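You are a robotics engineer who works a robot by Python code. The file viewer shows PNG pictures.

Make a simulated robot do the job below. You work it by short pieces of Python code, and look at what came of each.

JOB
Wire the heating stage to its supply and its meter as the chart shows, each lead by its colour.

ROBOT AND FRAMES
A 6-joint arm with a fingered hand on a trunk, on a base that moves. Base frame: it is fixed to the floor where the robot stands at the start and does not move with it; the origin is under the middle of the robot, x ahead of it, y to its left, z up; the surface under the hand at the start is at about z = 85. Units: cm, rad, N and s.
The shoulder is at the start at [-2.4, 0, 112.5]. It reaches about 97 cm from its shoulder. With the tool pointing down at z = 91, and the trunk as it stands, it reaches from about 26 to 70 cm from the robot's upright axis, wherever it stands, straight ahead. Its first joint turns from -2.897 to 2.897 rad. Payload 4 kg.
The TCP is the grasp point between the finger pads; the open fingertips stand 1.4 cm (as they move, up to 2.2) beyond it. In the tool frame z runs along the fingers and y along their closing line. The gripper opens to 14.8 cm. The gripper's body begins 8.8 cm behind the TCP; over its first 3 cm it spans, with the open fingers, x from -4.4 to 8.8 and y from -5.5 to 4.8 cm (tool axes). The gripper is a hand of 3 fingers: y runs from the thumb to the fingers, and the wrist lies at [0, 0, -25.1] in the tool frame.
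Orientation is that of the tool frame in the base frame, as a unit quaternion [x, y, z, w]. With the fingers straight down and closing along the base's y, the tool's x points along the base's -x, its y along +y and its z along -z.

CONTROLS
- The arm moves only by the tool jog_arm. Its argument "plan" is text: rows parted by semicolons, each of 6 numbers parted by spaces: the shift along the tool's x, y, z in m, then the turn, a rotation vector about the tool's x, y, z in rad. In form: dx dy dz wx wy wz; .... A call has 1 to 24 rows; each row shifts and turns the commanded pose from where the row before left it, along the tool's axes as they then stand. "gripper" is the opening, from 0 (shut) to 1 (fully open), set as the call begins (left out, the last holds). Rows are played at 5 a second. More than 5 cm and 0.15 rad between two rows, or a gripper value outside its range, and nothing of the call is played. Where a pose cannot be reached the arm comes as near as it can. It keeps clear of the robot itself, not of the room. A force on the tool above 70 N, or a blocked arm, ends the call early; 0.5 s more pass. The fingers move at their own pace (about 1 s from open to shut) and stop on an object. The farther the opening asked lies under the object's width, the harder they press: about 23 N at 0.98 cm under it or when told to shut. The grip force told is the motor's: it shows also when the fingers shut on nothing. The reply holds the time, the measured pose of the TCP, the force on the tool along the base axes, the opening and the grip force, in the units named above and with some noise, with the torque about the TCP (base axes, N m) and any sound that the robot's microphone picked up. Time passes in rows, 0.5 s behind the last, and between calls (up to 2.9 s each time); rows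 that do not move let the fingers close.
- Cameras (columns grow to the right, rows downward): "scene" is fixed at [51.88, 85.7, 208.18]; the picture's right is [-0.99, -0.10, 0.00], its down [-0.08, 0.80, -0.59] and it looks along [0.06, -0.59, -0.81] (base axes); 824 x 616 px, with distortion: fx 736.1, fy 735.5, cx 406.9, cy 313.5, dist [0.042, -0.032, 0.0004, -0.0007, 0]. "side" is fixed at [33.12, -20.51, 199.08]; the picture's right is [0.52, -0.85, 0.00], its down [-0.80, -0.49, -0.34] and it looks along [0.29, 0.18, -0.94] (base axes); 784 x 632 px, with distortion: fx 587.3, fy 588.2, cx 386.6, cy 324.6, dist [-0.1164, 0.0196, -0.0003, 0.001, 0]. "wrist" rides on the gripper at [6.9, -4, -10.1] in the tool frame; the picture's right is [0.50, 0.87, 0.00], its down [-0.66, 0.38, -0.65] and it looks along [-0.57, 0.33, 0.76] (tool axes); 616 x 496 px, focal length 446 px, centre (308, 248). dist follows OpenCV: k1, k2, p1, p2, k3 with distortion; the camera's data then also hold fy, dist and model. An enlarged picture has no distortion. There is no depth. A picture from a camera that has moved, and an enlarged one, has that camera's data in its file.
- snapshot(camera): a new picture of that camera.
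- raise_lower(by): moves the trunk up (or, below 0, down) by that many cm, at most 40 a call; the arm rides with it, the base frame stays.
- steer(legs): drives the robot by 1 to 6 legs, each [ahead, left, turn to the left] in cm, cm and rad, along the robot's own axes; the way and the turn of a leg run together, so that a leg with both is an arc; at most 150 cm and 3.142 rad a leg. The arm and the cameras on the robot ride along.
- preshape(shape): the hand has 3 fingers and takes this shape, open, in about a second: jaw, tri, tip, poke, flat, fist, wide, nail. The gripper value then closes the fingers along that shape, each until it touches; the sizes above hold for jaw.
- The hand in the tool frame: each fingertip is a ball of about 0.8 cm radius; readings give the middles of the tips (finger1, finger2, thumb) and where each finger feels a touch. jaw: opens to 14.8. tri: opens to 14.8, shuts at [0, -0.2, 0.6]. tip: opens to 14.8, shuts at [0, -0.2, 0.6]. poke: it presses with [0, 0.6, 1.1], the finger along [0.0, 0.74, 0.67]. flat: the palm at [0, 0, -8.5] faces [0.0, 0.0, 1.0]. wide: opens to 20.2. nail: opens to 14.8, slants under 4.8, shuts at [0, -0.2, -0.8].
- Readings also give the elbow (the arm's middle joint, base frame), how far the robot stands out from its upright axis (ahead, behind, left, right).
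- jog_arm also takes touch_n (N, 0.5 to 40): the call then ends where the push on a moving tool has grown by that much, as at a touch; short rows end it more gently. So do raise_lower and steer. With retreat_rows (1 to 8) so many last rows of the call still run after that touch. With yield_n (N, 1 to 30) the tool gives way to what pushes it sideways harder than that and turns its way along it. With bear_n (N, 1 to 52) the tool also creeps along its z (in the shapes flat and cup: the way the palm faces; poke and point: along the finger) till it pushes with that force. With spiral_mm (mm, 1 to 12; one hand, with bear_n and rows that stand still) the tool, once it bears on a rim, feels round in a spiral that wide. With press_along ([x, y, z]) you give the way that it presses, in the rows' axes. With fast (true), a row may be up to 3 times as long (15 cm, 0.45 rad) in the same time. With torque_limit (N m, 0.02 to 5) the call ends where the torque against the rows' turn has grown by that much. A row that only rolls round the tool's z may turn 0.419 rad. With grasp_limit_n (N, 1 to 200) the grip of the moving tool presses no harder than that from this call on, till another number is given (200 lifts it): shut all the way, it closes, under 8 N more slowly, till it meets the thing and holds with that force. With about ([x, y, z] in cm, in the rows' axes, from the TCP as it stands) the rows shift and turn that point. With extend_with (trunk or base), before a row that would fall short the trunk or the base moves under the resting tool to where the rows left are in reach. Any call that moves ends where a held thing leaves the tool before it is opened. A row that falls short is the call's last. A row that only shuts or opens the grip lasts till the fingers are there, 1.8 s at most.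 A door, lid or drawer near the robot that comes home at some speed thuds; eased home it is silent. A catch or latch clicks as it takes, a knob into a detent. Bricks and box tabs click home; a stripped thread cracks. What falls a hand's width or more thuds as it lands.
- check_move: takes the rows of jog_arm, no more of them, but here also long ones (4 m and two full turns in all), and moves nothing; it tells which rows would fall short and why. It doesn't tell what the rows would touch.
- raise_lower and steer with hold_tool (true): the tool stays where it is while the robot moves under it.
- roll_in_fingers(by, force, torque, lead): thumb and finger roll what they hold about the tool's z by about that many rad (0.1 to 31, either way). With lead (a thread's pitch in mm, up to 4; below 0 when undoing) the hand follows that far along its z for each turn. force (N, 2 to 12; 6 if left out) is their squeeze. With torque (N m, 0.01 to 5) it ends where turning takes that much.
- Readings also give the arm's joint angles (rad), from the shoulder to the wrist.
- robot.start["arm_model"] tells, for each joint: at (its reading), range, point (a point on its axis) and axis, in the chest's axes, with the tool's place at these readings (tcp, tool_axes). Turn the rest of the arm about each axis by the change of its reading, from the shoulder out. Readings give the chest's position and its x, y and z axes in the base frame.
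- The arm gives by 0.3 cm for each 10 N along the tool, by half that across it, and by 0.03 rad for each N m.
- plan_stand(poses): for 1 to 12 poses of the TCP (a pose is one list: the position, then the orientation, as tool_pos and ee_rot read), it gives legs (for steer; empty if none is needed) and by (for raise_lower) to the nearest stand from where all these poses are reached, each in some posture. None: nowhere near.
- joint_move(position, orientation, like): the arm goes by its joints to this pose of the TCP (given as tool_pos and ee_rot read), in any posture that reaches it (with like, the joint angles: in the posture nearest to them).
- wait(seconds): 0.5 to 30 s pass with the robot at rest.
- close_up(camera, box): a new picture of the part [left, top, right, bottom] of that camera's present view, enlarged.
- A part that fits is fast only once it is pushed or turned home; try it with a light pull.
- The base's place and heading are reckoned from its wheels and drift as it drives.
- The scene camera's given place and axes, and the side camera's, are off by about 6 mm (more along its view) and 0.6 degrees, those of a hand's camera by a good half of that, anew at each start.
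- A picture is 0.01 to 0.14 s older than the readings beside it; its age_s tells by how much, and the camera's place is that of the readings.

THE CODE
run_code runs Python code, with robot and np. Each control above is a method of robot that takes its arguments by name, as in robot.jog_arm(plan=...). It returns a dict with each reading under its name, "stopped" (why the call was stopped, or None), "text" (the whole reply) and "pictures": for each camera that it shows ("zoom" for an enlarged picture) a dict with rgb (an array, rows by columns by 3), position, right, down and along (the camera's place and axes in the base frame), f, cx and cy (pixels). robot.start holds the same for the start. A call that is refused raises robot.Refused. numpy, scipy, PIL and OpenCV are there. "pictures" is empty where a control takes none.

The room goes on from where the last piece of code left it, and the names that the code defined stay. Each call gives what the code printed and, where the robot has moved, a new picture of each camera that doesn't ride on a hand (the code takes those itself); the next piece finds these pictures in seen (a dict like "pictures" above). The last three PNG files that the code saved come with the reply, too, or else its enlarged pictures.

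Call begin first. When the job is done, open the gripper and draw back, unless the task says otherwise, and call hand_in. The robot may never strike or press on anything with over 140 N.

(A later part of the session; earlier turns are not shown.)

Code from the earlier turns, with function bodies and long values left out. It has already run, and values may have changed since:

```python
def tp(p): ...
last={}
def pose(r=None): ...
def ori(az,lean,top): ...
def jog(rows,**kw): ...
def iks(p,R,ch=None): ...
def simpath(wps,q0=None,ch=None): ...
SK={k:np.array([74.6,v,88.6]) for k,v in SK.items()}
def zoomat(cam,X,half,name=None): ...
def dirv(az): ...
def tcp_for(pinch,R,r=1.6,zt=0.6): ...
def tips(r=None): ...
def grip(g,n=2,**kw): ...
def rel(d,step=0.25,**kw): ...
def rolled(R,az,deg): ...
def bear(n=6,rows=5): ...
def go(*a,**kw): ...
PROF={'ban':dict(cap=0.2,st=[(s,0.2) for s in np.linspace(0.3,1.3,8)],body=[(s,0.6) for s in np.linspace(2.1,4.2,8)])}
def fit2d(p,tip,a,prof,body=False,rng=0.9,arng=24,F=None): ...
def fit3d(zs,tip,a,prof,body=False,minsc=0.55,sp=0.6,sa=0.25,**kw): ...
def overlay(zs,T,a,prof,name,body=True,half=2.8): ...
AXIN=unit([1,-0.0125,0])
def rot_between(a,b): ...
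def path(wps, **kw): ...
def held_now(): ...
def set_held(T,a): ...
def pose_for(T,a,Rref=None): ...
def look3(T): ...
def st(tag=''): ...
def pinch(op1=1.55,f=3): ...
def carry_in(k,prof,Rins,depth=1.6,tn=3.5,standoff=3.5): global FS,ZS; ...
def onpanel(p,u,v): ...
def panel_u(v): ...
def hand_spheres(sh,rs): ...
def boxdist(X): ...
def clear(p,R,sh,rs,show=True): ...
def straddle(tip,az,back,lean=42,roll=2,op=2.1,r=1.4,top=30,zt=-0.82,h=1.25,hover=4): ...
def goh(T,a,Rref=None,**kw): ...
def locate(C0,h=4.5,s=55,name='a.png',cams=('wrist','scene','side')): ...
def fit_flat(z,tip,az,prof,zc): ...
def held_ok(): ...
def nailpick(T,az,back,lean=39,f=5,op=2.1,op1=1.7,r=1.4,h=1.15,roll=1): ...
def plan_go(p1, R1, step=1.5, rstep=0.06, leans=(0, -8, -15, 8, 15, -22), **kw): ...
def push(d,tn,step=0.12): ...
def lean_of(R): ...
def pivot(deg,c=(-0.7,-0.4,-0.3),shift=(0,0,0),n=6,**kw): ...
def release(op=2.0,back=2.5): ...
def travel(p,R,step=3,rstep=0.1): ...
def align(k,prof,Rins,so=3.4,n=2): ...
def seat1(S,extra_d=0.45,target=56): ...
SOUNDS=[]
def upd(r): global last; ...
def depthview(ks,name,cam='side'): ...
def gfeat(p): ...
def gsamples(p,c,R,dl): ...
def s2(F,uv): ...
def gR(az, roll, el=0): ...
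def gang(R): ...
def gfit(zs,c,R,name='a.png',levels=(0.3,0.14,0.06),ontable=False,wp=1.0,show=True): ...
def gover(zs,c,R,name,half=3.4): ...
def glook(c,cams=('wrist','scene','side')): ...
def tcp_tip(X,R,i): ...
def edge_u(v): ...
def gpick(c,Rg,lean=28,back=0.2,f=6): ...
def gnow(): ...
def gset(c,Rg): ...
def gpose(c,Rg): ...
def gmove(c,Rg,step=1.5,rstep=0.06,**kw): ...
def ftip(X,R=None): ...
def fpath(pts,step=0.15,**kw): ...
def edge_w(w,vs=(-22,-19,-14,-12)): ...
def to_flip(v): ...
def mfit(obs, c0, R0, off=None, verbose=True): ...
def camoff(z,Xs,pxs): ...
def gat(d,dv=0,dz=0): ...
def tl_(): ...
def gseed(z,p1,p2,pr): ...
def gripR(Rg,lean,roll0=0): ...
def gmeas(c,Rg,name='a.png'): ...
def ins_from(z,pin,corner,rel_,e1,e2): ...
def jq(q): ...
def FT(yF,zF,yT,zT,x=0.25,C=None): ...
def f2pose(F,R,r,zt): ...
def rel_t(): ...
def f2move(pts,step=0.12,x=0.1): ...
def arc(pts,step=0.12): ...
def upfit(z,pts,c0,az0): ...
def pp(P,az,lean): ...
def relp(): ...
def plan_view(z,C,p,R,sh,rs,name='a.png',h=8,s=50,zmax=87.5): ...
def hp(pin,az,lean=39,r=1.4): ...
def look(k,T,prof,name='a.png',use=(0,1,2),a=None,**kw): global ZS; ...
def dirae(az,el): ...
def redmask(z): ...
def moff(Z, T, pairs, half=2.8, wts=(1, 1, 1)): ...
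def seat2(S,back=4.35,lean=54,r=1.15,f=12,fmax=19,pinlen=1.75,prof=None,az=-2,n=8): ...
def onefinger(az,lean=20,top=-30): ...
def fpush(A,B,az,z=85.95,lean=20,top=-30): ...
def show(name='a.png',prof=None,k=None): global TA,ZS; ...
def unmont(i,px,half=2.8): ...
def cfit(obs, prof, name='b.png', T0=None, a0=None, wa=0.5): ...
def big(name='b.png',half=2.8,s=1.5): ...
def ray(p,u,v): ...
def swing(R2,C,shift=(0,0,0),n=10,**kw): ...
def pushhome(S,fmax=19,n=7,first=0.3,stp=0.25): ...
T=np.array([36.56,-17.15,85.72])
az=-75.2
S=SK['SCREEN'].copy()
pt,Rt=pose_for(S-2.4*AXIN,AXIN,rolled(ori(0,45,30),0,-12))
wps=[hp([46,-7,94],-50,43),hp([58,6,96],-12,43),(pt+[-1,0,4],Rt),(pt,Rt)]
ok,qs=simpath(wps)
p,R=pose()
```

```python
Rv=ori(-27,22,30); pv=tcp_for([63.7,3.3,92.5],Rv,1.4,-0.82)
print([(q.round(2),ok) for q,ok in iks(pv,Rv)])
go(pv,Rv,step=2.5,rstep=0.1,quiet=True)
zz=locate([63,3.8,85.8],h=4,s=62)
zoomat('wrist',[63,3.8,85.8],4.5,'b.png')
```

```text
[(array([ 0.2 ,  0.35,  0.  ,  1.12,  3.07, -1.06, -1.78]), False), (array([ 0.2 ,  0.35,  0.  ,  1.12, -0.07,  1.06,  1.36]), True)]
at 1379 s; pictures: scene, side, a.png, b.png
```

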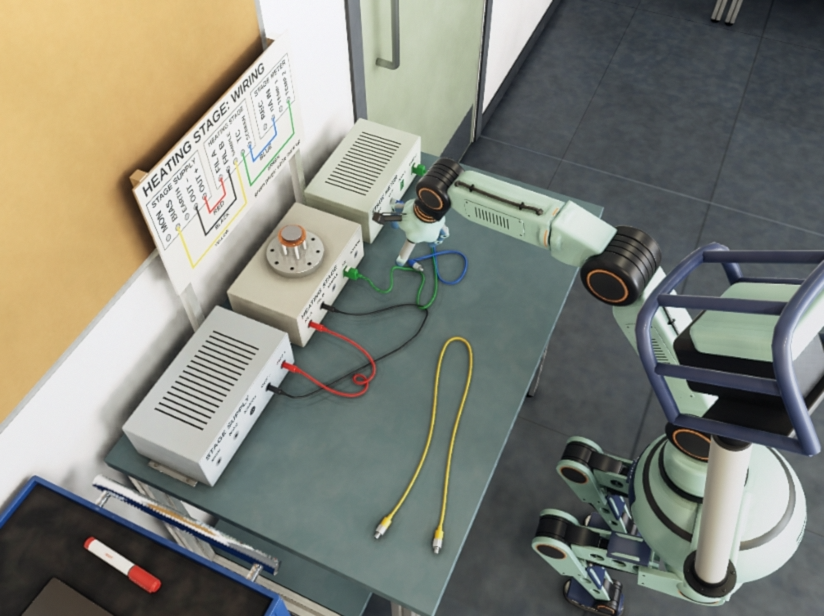

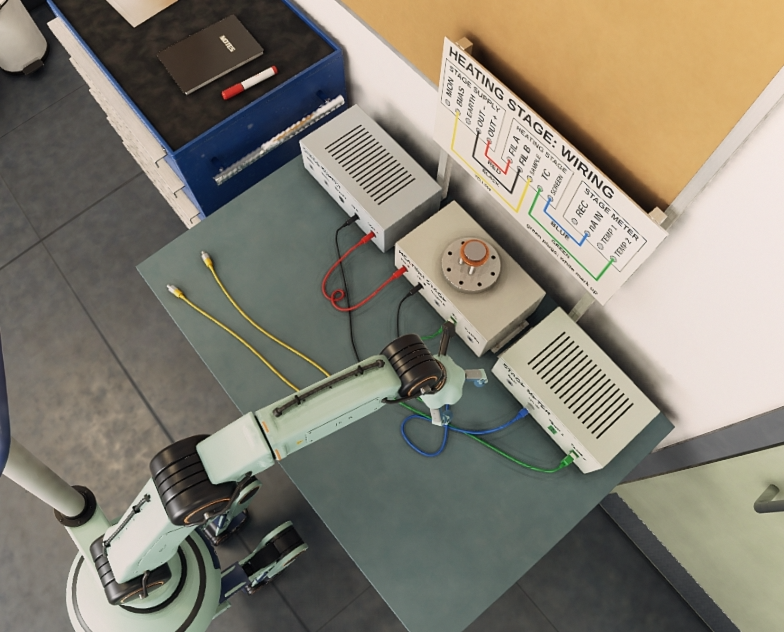

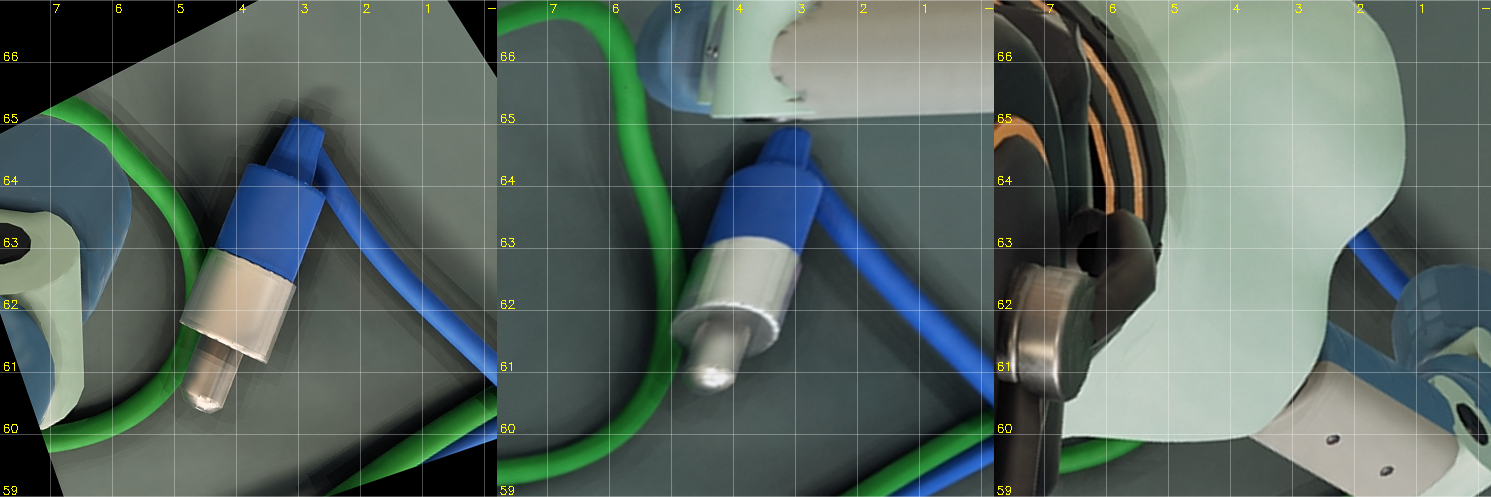

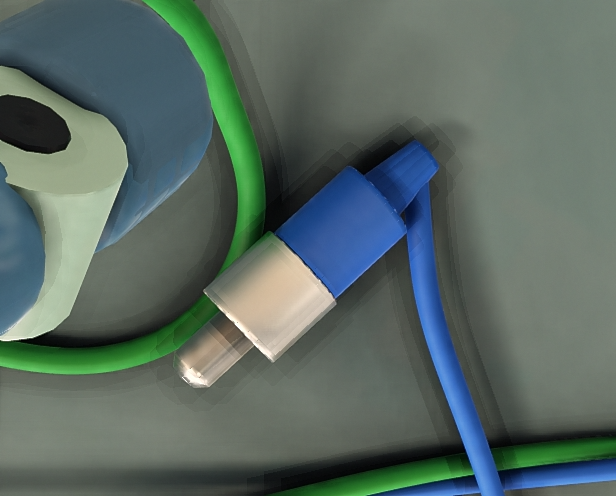

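```python
P=np.array([63.55,3.42,85.72]); az=-23
grip(2.15/14.8,6,grasp_limit_n=200)
straddle(P,az,0,lean=25,roll=0,op=2.15,r=1.5,h=1.15)
bear(4,4)
grip(0,6,grasp_limit_n=6); held_ok()
set_held(P,dirv(az))
p,R=pose(); path([(p+[0,0,1.2],R,0.4,1),(p+[0,0,2.4],R,0.8,1)]); st('lifted'); print(last['fingertips'])
zoomat('wrist',held_now()[0],4.5,'a.png'); zoomat('scene',held_now()[0],8,'b.png')
```

```text
grip 2.17 0.1 [[1.62, 0.84, -0.85], [-1.65, 0.91, -0.7], [0.0, -1.84, -0.77]] F [-0.06  0.14  0.  ] []
clear box 5.55 f11 table 0.29 f20
go2 err [-0.15  0.06 -0.17] ang 0.005 F [-1.04 -0.03  0.4 ] []
STOP stopped in row 10: the force on the tool changed by as much as was asked; the commanded pose now lies on the row's line, as far along as the tool got
[[65.54  2.62  2.27]
 [62.69  1.89  1.07]
 [63.9   4.95  1.02]] ["stopped in row 10: the force on the tool changed by as much as was asked; the commanded pose now lies on the row's line, as far along as the tool got"]
bear [64.32  3.06 85.69] [[1.62, 0.84, -0.85], [-1.54, 1.07, -0.75], [0.02, -1.83, -0.75]] [87.24 86.03 85.99] [ 0.7  -0.1   3.17] 0.0 []
grip 0.82 5.5 [[0.38, 0.3, -0.97], [-1.04, 0.73, -0.75], [0.01, -1.47, -0.74]] F [0.33 0.82 3.03] ['touch: [[-0.11, 0.01, -0.51], [-1.02, 0.17, -0.12], [-0.5, -0.99, -0.1]]']
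lifted t 1391.3 tip [63.64  3.38 87.97] op 0.74 4.0 F [ 0.25  0.51 -0.5 ] [[-0.12, 0.01, -0.44], [-0.98, 0.13, -0.06], [-0.54, -0.97, -0.16]] None
[[0.32, 0.17, -1.08], [-1.04, 0.73, -0.75], [0.01, -1.47, -0.74]]
at 1391 s; pictures: scene, side, a.png, b.png
```

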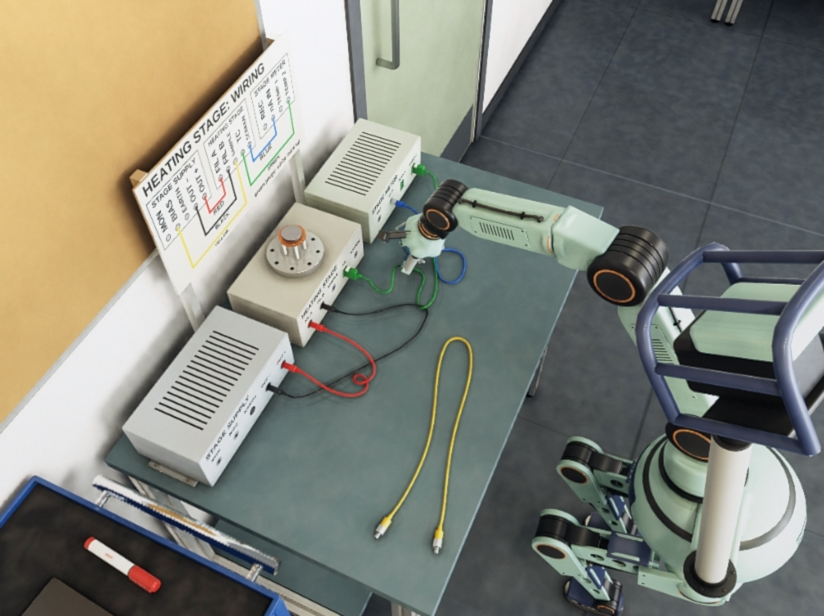

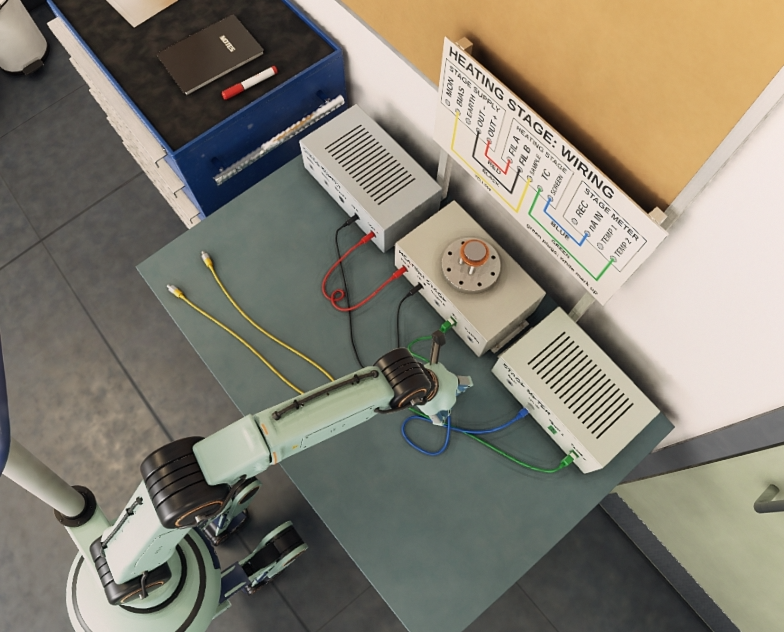

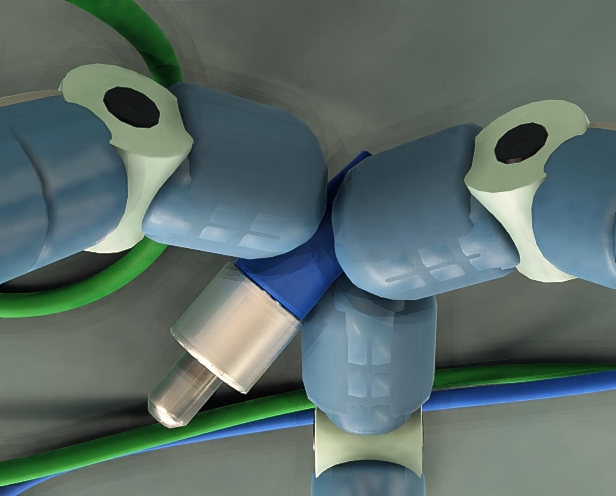

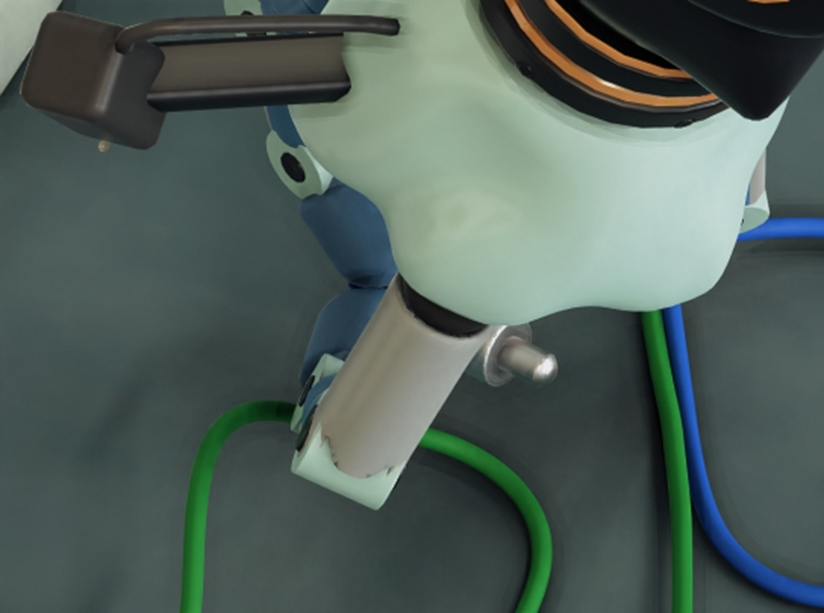

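```python
def hq(pin,az,lean=25): 
    R=ori(az,lean,30); return tcp_for(pin,R,1.4,-0.82),R
wps=[hq([58,-4,89.5],-23),hq([47,-15,88.5],-35),hq([40,-12,88.2],-65),hq([43,6,87.3],-90)]
ok,qs=simpath(wps); print(ok,np.abs(np.diff(qs,axis=0)).max(),qs.min(0),qs.max(0)); assert ok
path([(w[0],w[1],2.6,0.12) for w in wps]); st('carried')
r=rel([0,0,-1.8],step=0.25,touch_n=2.5,quiet=True); print(tips()-[0,0,85],tl_())
grip(2.6/14.8,4,grasp_limit_n=200)
rel([0,0,5],step=1,quiet=True); grip(8/14.8,5)
zz=locate([43,7,85.72],h=7,s=36)
```

```text
True 0.073965481004169 [ 0.04 -0.06  0.    1.31 -0.48  0.69  0.9 ] [0.67 0.31 0.   1.9  0.23 1.11 2.81]
carried t 1396.4 tip [42.8   5.82 86.61] op 0.72 4.3 F [-0.6 -0.1  0.2] [[-0.21, 0.01, -0.5], [-1.03, 0.14, -0.01], [-0.54, -1.01, -0.09]] None
STOP stopped in row 6: the force on the tool changed by as much as was asked; the commanded pose now lies on the row's line, as far along as the tool got
[[42.89  5.16  1.88]
 [41.67  5.9   1.28]
 [44.12  6.02  1.04]] ['touch: [[-0.08, 0.01, -0.49], [-0.91, 0.05, -0.09], [-0.56, -1.0, -0.08]]']
grip 2.68 0.0 [[1.74, 1.13, -0.75], [-1.93, 1.1, -0.76], [-0.01, -2.11, -0.91]] F [ 0.04 -0.08  0.08] []
grip 7.96 0.0 [[4.08, 2.43, 0.68], [-4.2, 2.35, 0.61], [0.0, -4.78, 0.59]] F [ 0.13 -0.11  0.06] []
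at 1403 s; pictures: scene, side, a.png
```

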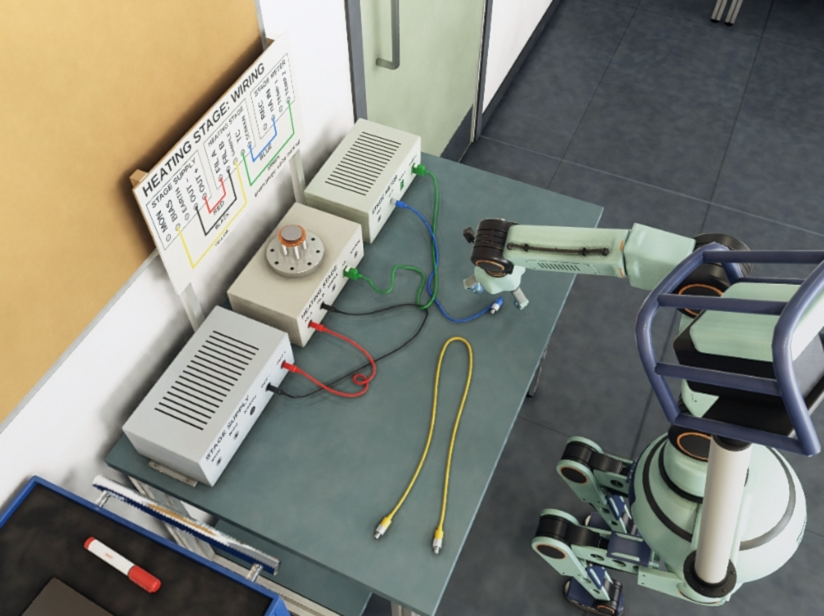

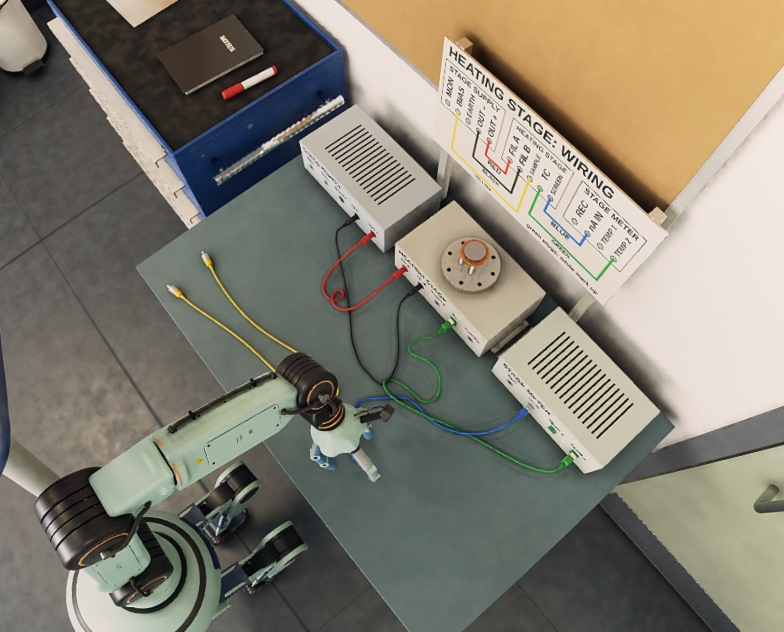

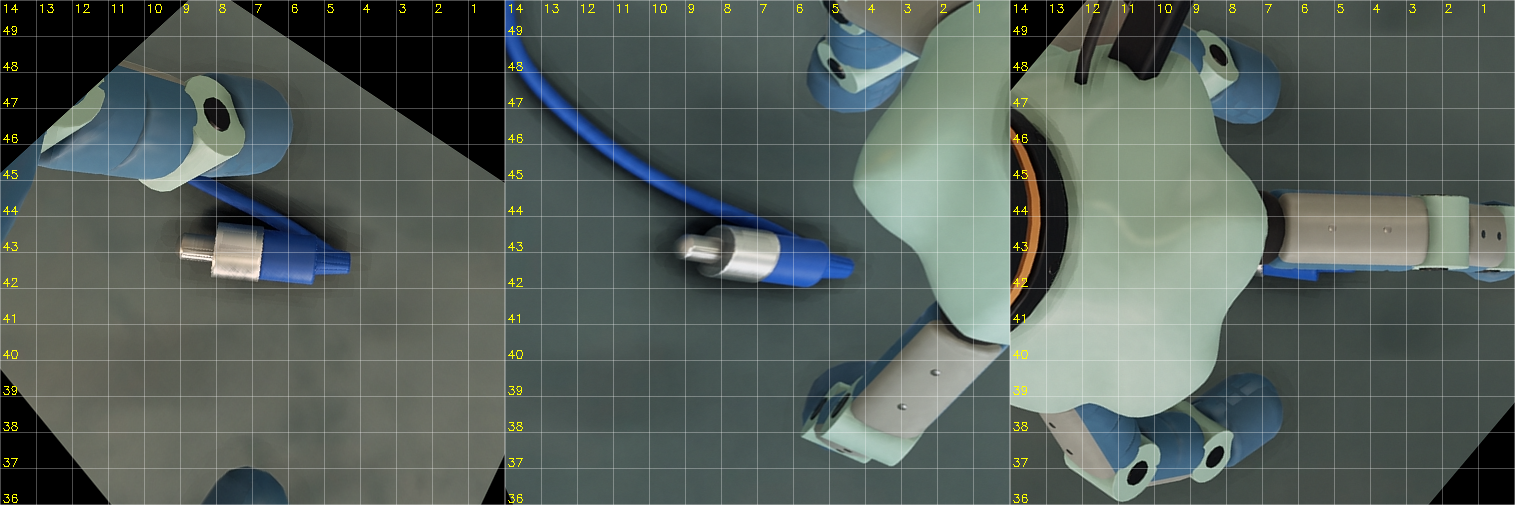

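```python
wps=[hq([46,2,96],-30,22),hq([46,2,96],30,25),hq([42.9,5.8,92.5],84,35)]
ok,qs=simpath(wps+[hp([42.9,5.8,86.2],84,45),hp([47,20,90],70,45),hp([58,14,92],25,45),hp([68,8.5,89],0,45)]); print(ok,np.abs(np.diff(qs,axis=0)).max(),qs.min(0),qs.max(0)); assert ok
for w_ in wps: go(w_[0],w_[1],step=3,rstep=0.13,quiet=True)
zz=locate([43,7,85.72],h=4,s=62)
zoomat('side',[57,4,85.5],14,'b.png'); zoomat('scene',[57,4,85.5],14,'c.png')
```

```text
True 0.08798901547609339 [ 0.04 -0.15  0.    1.54 -0.46  0.37 -1.31] [0.64 0.26 0.   1.85 1.03 1.56 2.75]
at 1410 s; pictures: scene, side, a.png, b.png, c.png
```

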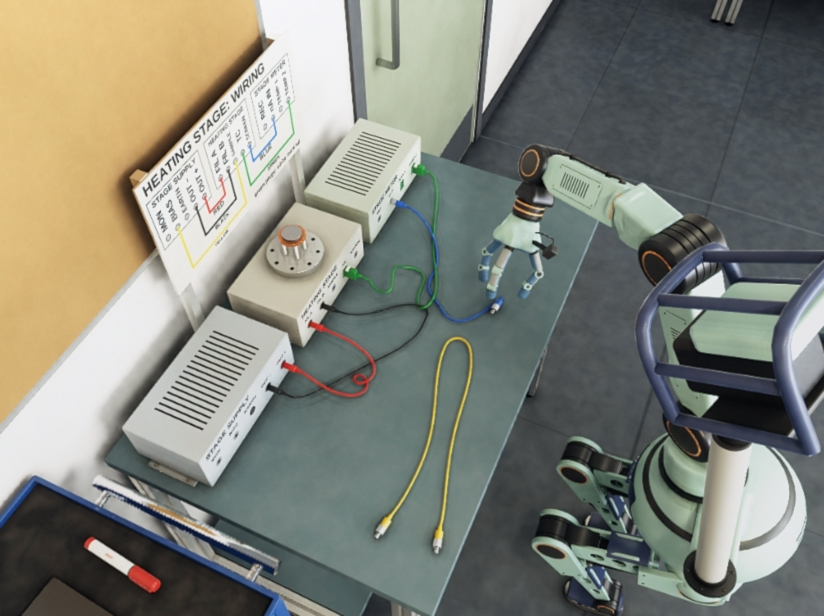

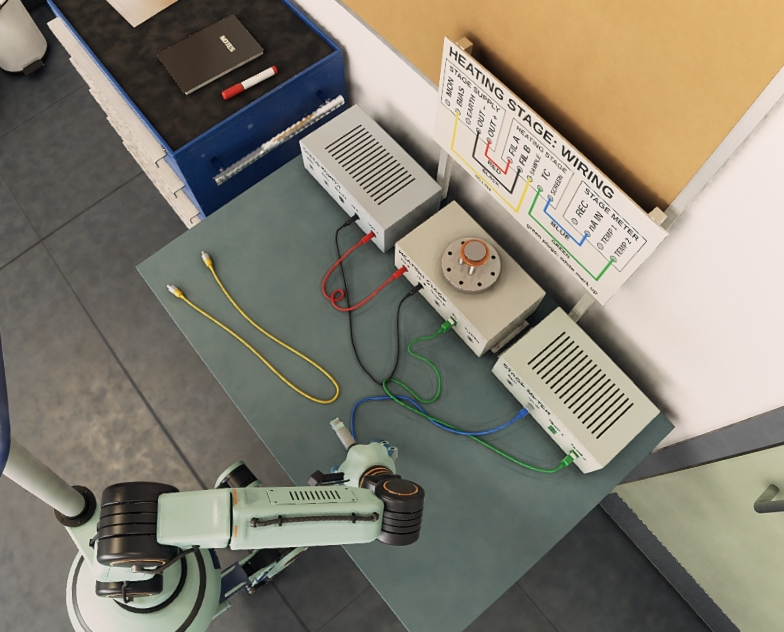

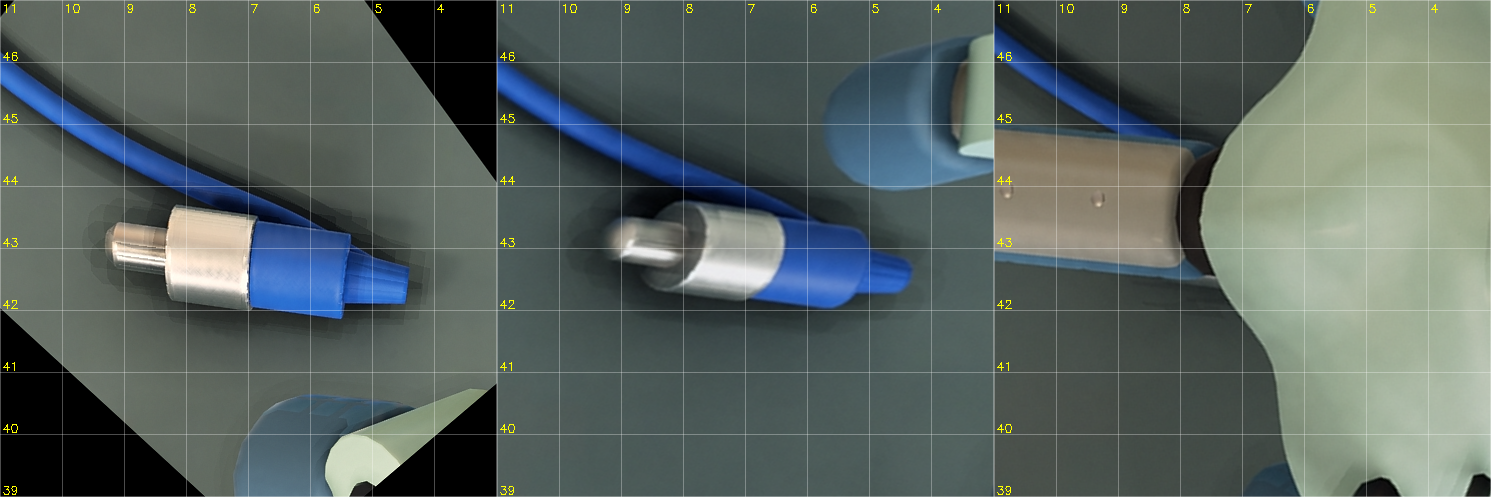

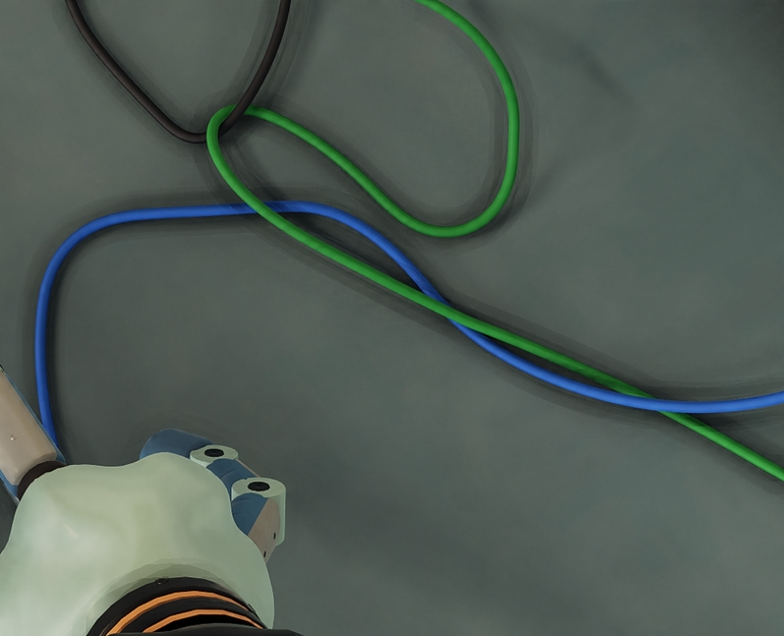

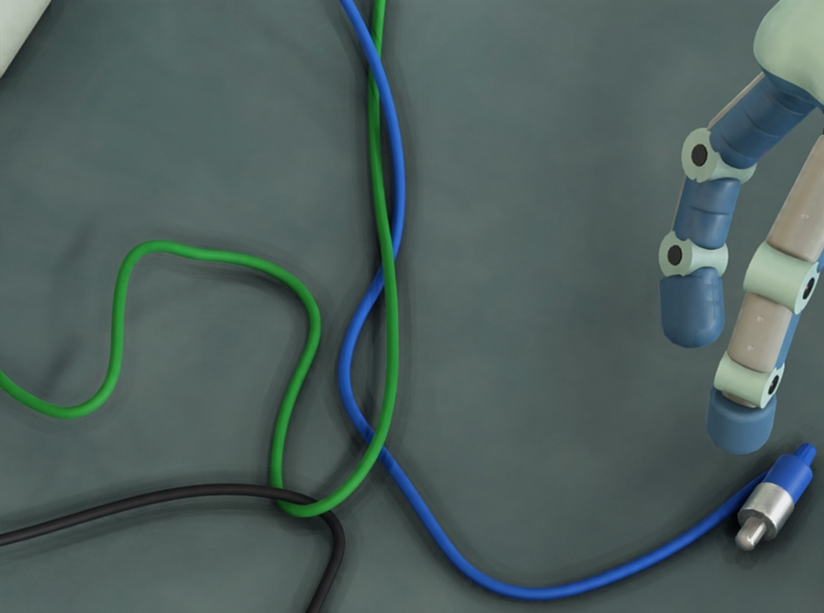

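```python
def cxpick(T,az,back=3.2,lean=44,f=5.5):
    grip(2.5/14.8,6,grasp_limit_n=200)
    straddle(T,az,back,lean=lean,roll=1,op=2.5,r=1.55,h=1.25)
    jog([np.zeros(6)]*4,gripper=2.05/14.8); r=bear(5,4)
    if r['stopped']: bear(5,4)
    grip(0,6,grasp_limit_n=f); held_ok()
    print('along',[round(float((T-t)@dirv(az)),2) for t in tips()],'z',tips()[:,2]-85)
    set_held(T,dirv(az))
    p,R=pose(); path([(p+[0,0,1.2],R,0.4,1),(p+[0,0,2.4],R,0.8,1)]); st('lifted'); print(last['fingertips'])
    return show('a.png',PROF['cx'])
T=np.array([43.05,9.3,85.72]); az=83
Z=cxpick(T,az)
```

```text
grip 2.45 0.1 [[1.79, 1.09, -0.81], [-1.78, 0.98, -0.77], [-0.04, -2.09, -0.79]] F [-0.1  -0.01  0.11] []
clear box 25.96 f21 table -0.16 f20
go2 err [-0.07 -0.06 -0.08] ang 0.005 F [-0.54  0.98 -0.5 ] []
STOP stopped in row 9: the force on the tool changed by as much as was asked; the commanded pose now lies on the row's line, as far along as the tool got
[[42.91  8.02  3.26]
 [44.26  5.57  1.07]
 [40.87  6.02  1.14]] ['touch: [-, [-4.15, 1.83, -0.8], -]']
bear [42.8   6.99 86.17] [[1.54, 0.88, -0.8], [-1.53, 0.93, -0.8], [-0.06, -1.83, -0.88]] [87.98 86.12 86.15] [ 0.36 -0.51  3.18] 0.0 ['touch: [-, [-3.81, 1.67, -0.79], -]']
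grip 1.12 6.0 [[0.53, 0.3, -0.89], [-1.13, 0.86, -0.93], [0.01, -1.59, -0.94]] F [ 0.22 -0.24  3.54] ['touch: [[-0.03, 0.05, -0.31], [-0.92, 0.18, -0.11], [-0.45, -1.06, -0.11]]']
along [2.51, 3.37, 3.53] z [2.04 1.24 1.13]
lifted t 1422.9 tip [43.19  9.37 88.21] op 0.92 3.4 F [-0.54  0.35 -1.  ] [[-0.09, -0.01, -0.32], [-0.83, 0.19, -0.11], [-0.5, -1.03, -0.11]] None
[[0.53, 0.3, -0.89], [-1.11, 0.95, -0.73], [-0.07, -1.54, -0.83]]
at 1423 s; pictures: scene, side, a.png
```

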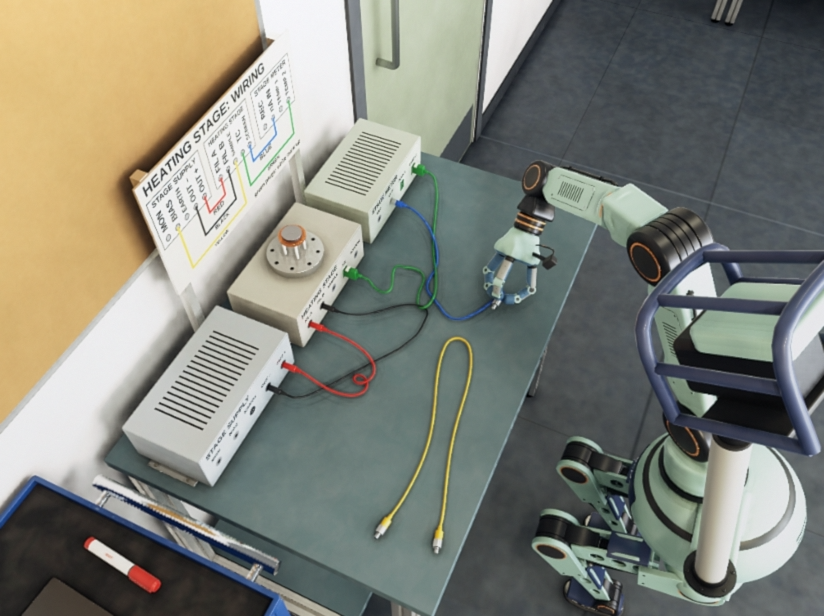

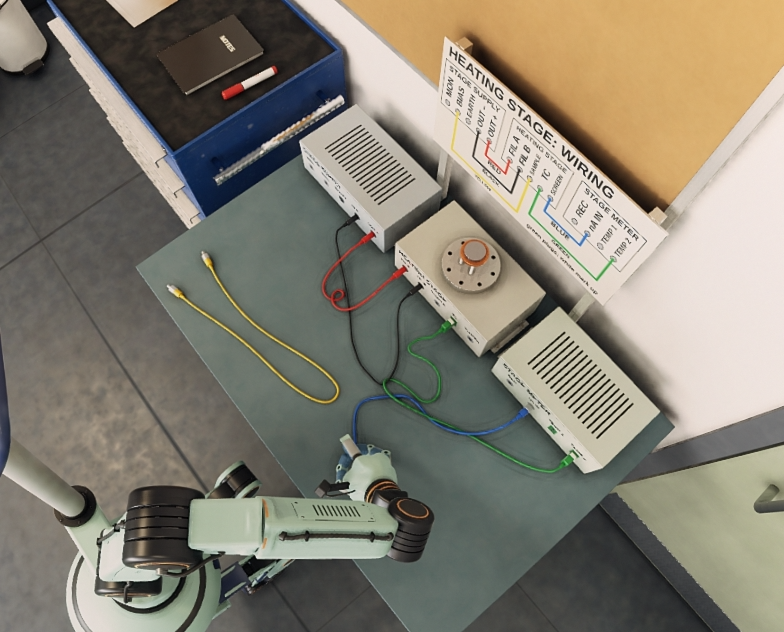

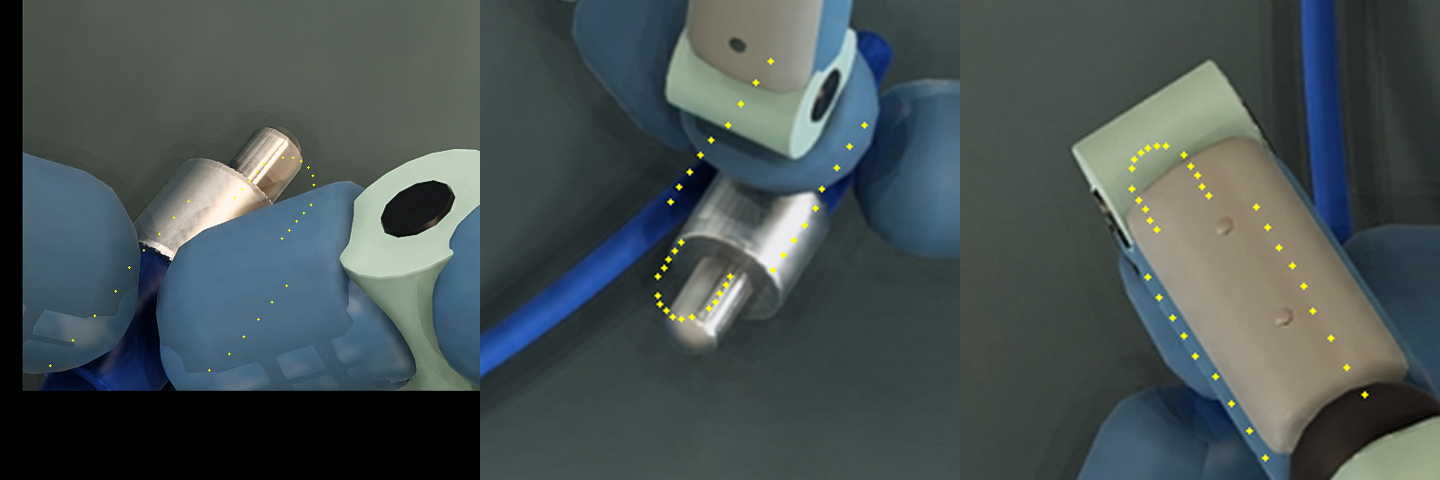

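```python
Th,ah=held_now(); set_held(Th+0.25*dirv(az+90)+0.2*dirv(az)+[0,0,-0.25],dirae(az+3,-5))
pt,Rt=pose_for(S-2.4*AXIN,AXIN,rolled(ori(0,45,30),0,-12)); print(lean_of(Rt))
wps=[hp([50,11,89.8],55,44),hp([60,9.5,90.8],18,44),(pt+[-1,0,1.5],Rt),(pt,Rt)]
ok,qs=simpath(wps); print(ok,np.abs(np.diff(qs,axis=0)).max(),qs[-1]); assert ok
path([(w[0],w[1],1.8,0.09) for w in wps]); st('carried')
Z=show('a.png',PROF['cx'],'SCREEN'); big('b.png')
```

```text
51.0220522213231
True 0.22180859078773407 [ 0.08  0.23  0.    1.61 -0.6   0.21  1.49]
carried t 1427.5 tip [72.33  8.73 88.83] op 0.81 3.3 F [-0.25 -0.19  0.1 ] [None, [-0.78, 0.18, -0.21], [-0.42, -1.04, -0.25]] None
wrist shift [-0.04 -0.01 -0.04] 0.91
scene shift [-0.03 -0.03  0.01] 0.92
side shift [-0.01 -0.03 -0.01] 0.92
at 1428 s; pictures: scene, side, a.png, b.png
```

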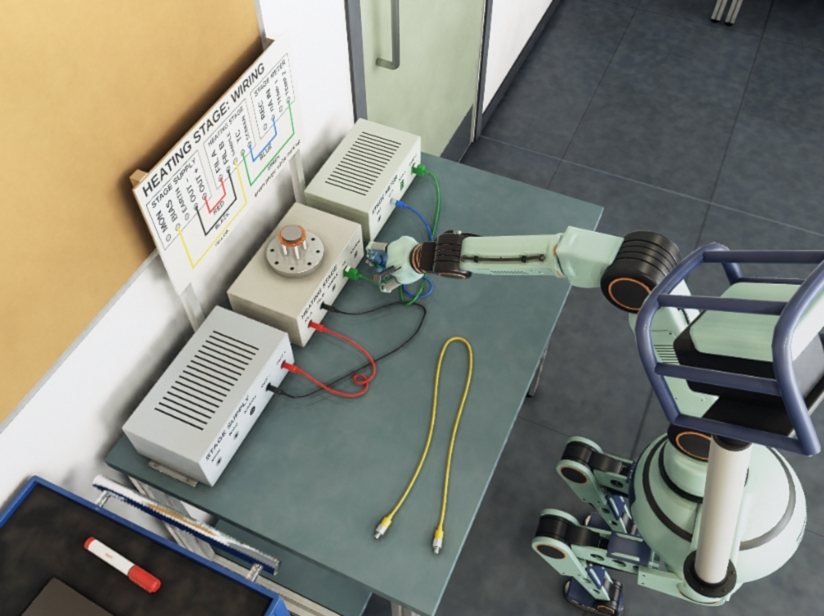

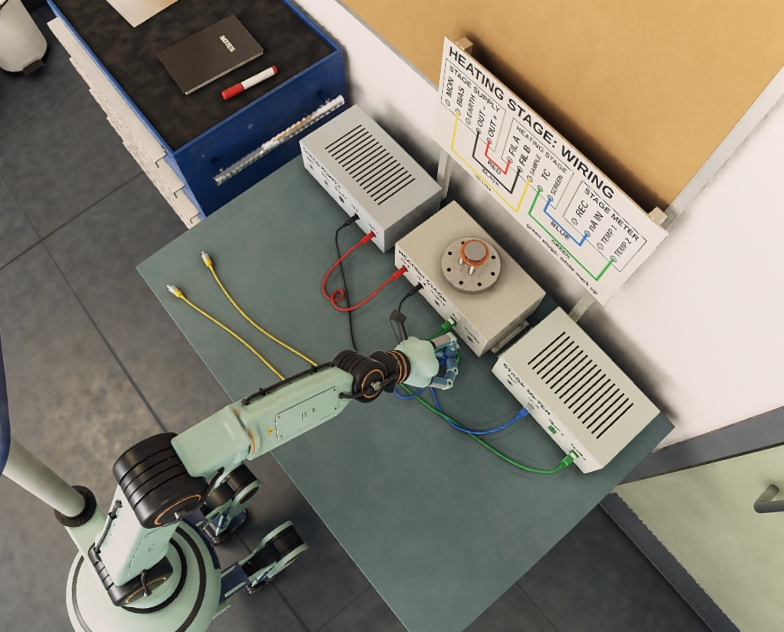

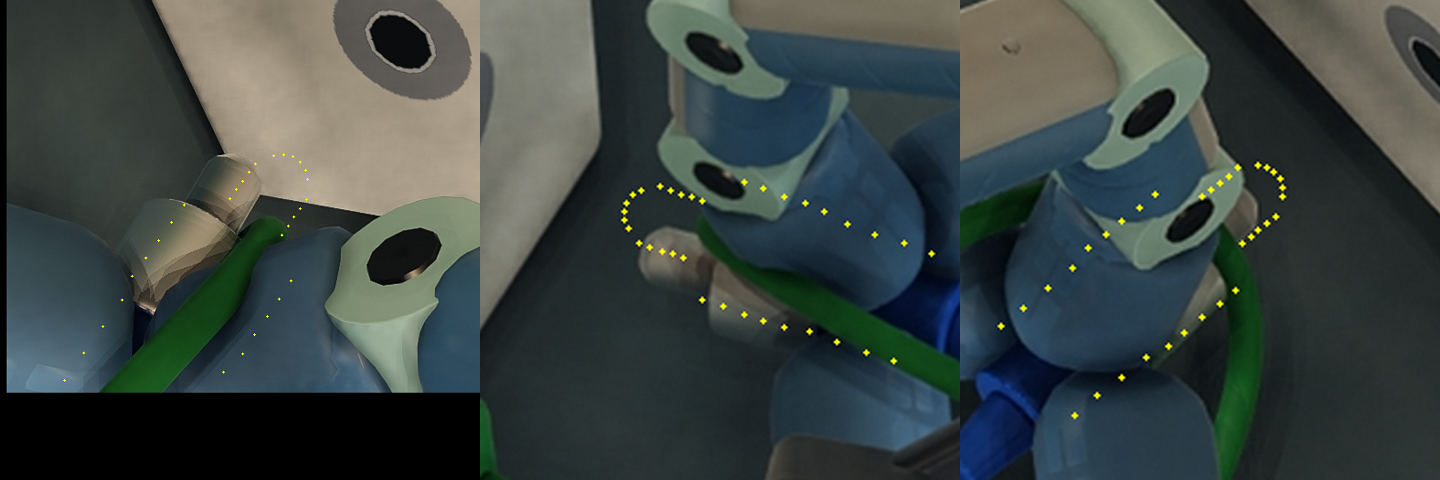

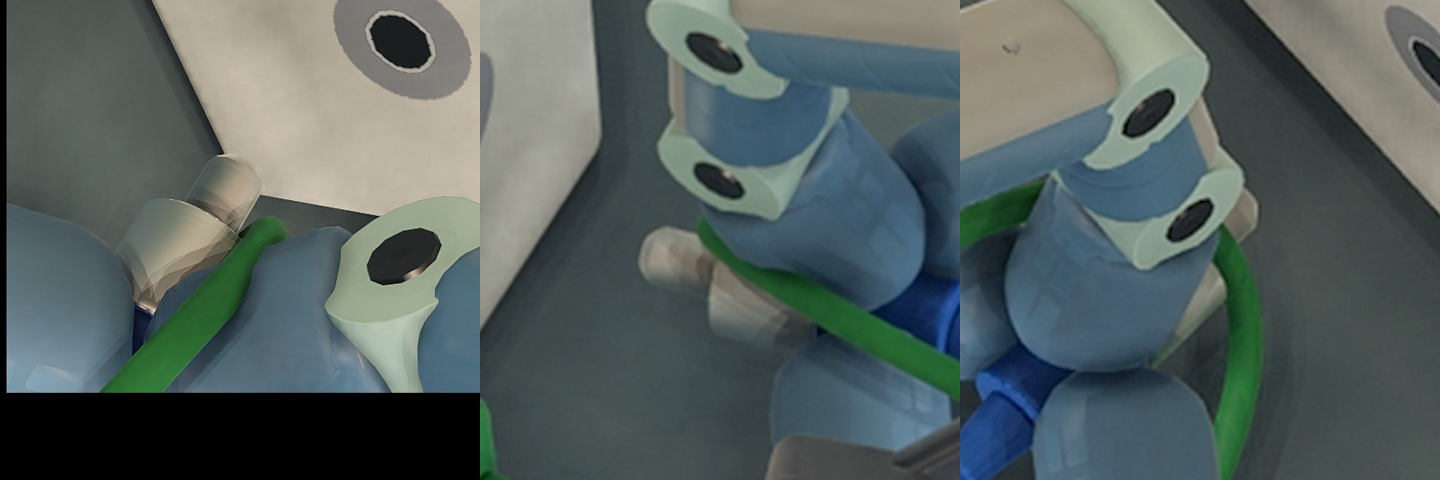

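```python
obs=[(0,(245,161),('pt',0)),(0,(197,175),('sil',0.35)),(0,(254,200),('sil',0.35)),(0,(130,222),('sil',0.72)),(0,(160,199),('rim',1.05,0.72)),(0,(147,312),('rim',2.4,0.72)),
(1,(639,250),('pt',0)),(1,(675,228),('sil',0.35)),(1,(665,285),('sil',0.35)),(1,(745,343),('sil',0.72)),(1,(709,300),('rim',1.05,0.72)),(1,(945,281),('sil',0.66)),
(2,(1255,200),('pt',0)),(2,(1252,236),('sil',0.35)),(2,(1190,336),('sil',0.72)),(2,(978,378),('rim',3.9,0.66)),(2,(1010,388),('rim',3.9,0.66))]
T2,a2=cfit(obs,PROF['cx'],'b.png',wa=0.2); print(T2-S, tips()-S)
```

```text
cfit tip [72.11  8.83 88.28] az 3.6 el 0.2 res [ 0.   -0.03  0.03  0.02 -0.02 -0.01  0.07  0.01  0.02 -0.03  0.03 -0.01 -0.03 -0.01  0.06 -0.04 -0.05 -0.   -0.02 -0.02 -0.05  0.01  0.04]
[-2.51  0.35 -0.62] [[-5.16  0.56  1.23]
 [-5.81 -0.77  0.63]
 [-5.78  1.59 -0.05]]
at 1428 s; pictures: b.png
```

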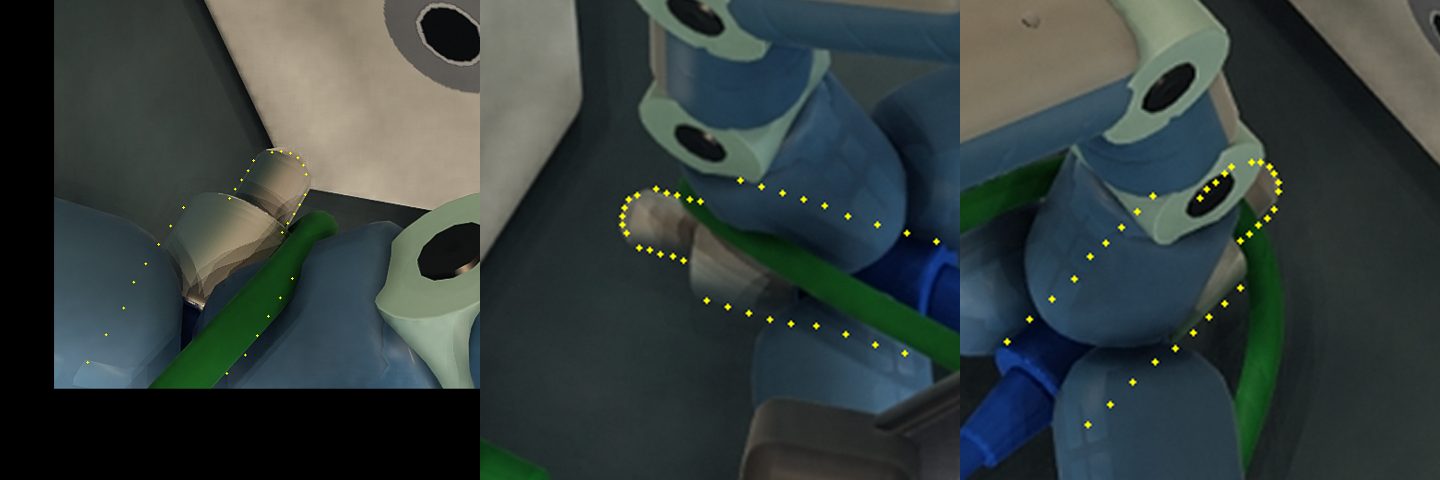

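```python
set_held(T2,dirae(1.5,-2))
goh(S-0.5*AXIN,AXIN,step=0.6,rstep=0.02,still=1,quiet=True); st(); print(last['fingertips'],last['joint angles'])
Z=show('a.png',PROF['cx'],'SCREEN'); big('b.png')
```

```text
t 1429.0 tip [73.96  8.57 88.93] op 0.79 2.3 F [-0.16  0.16  0.5 ] [None, [-0.74, 0.11, -0.2], [-0.4, -1.04, -0.18]] None
[[0.51, 0.28, -0.92], [-0.99, 0.82, -0.79], [0.04, -1.4, -0.78]] [0.063, 0.272, 0.0, 1.548, -0.78, 0.23, 1.702]
wrist shift [-0.09 -0.04 -0.03] 0.8
scene shift [-0.02 -0.02  0.01] 0.82
side shift [-0.01 -0.03 -0.01] 0.83
at 1429 s; pictures: scene, side, a.png, b.png
```

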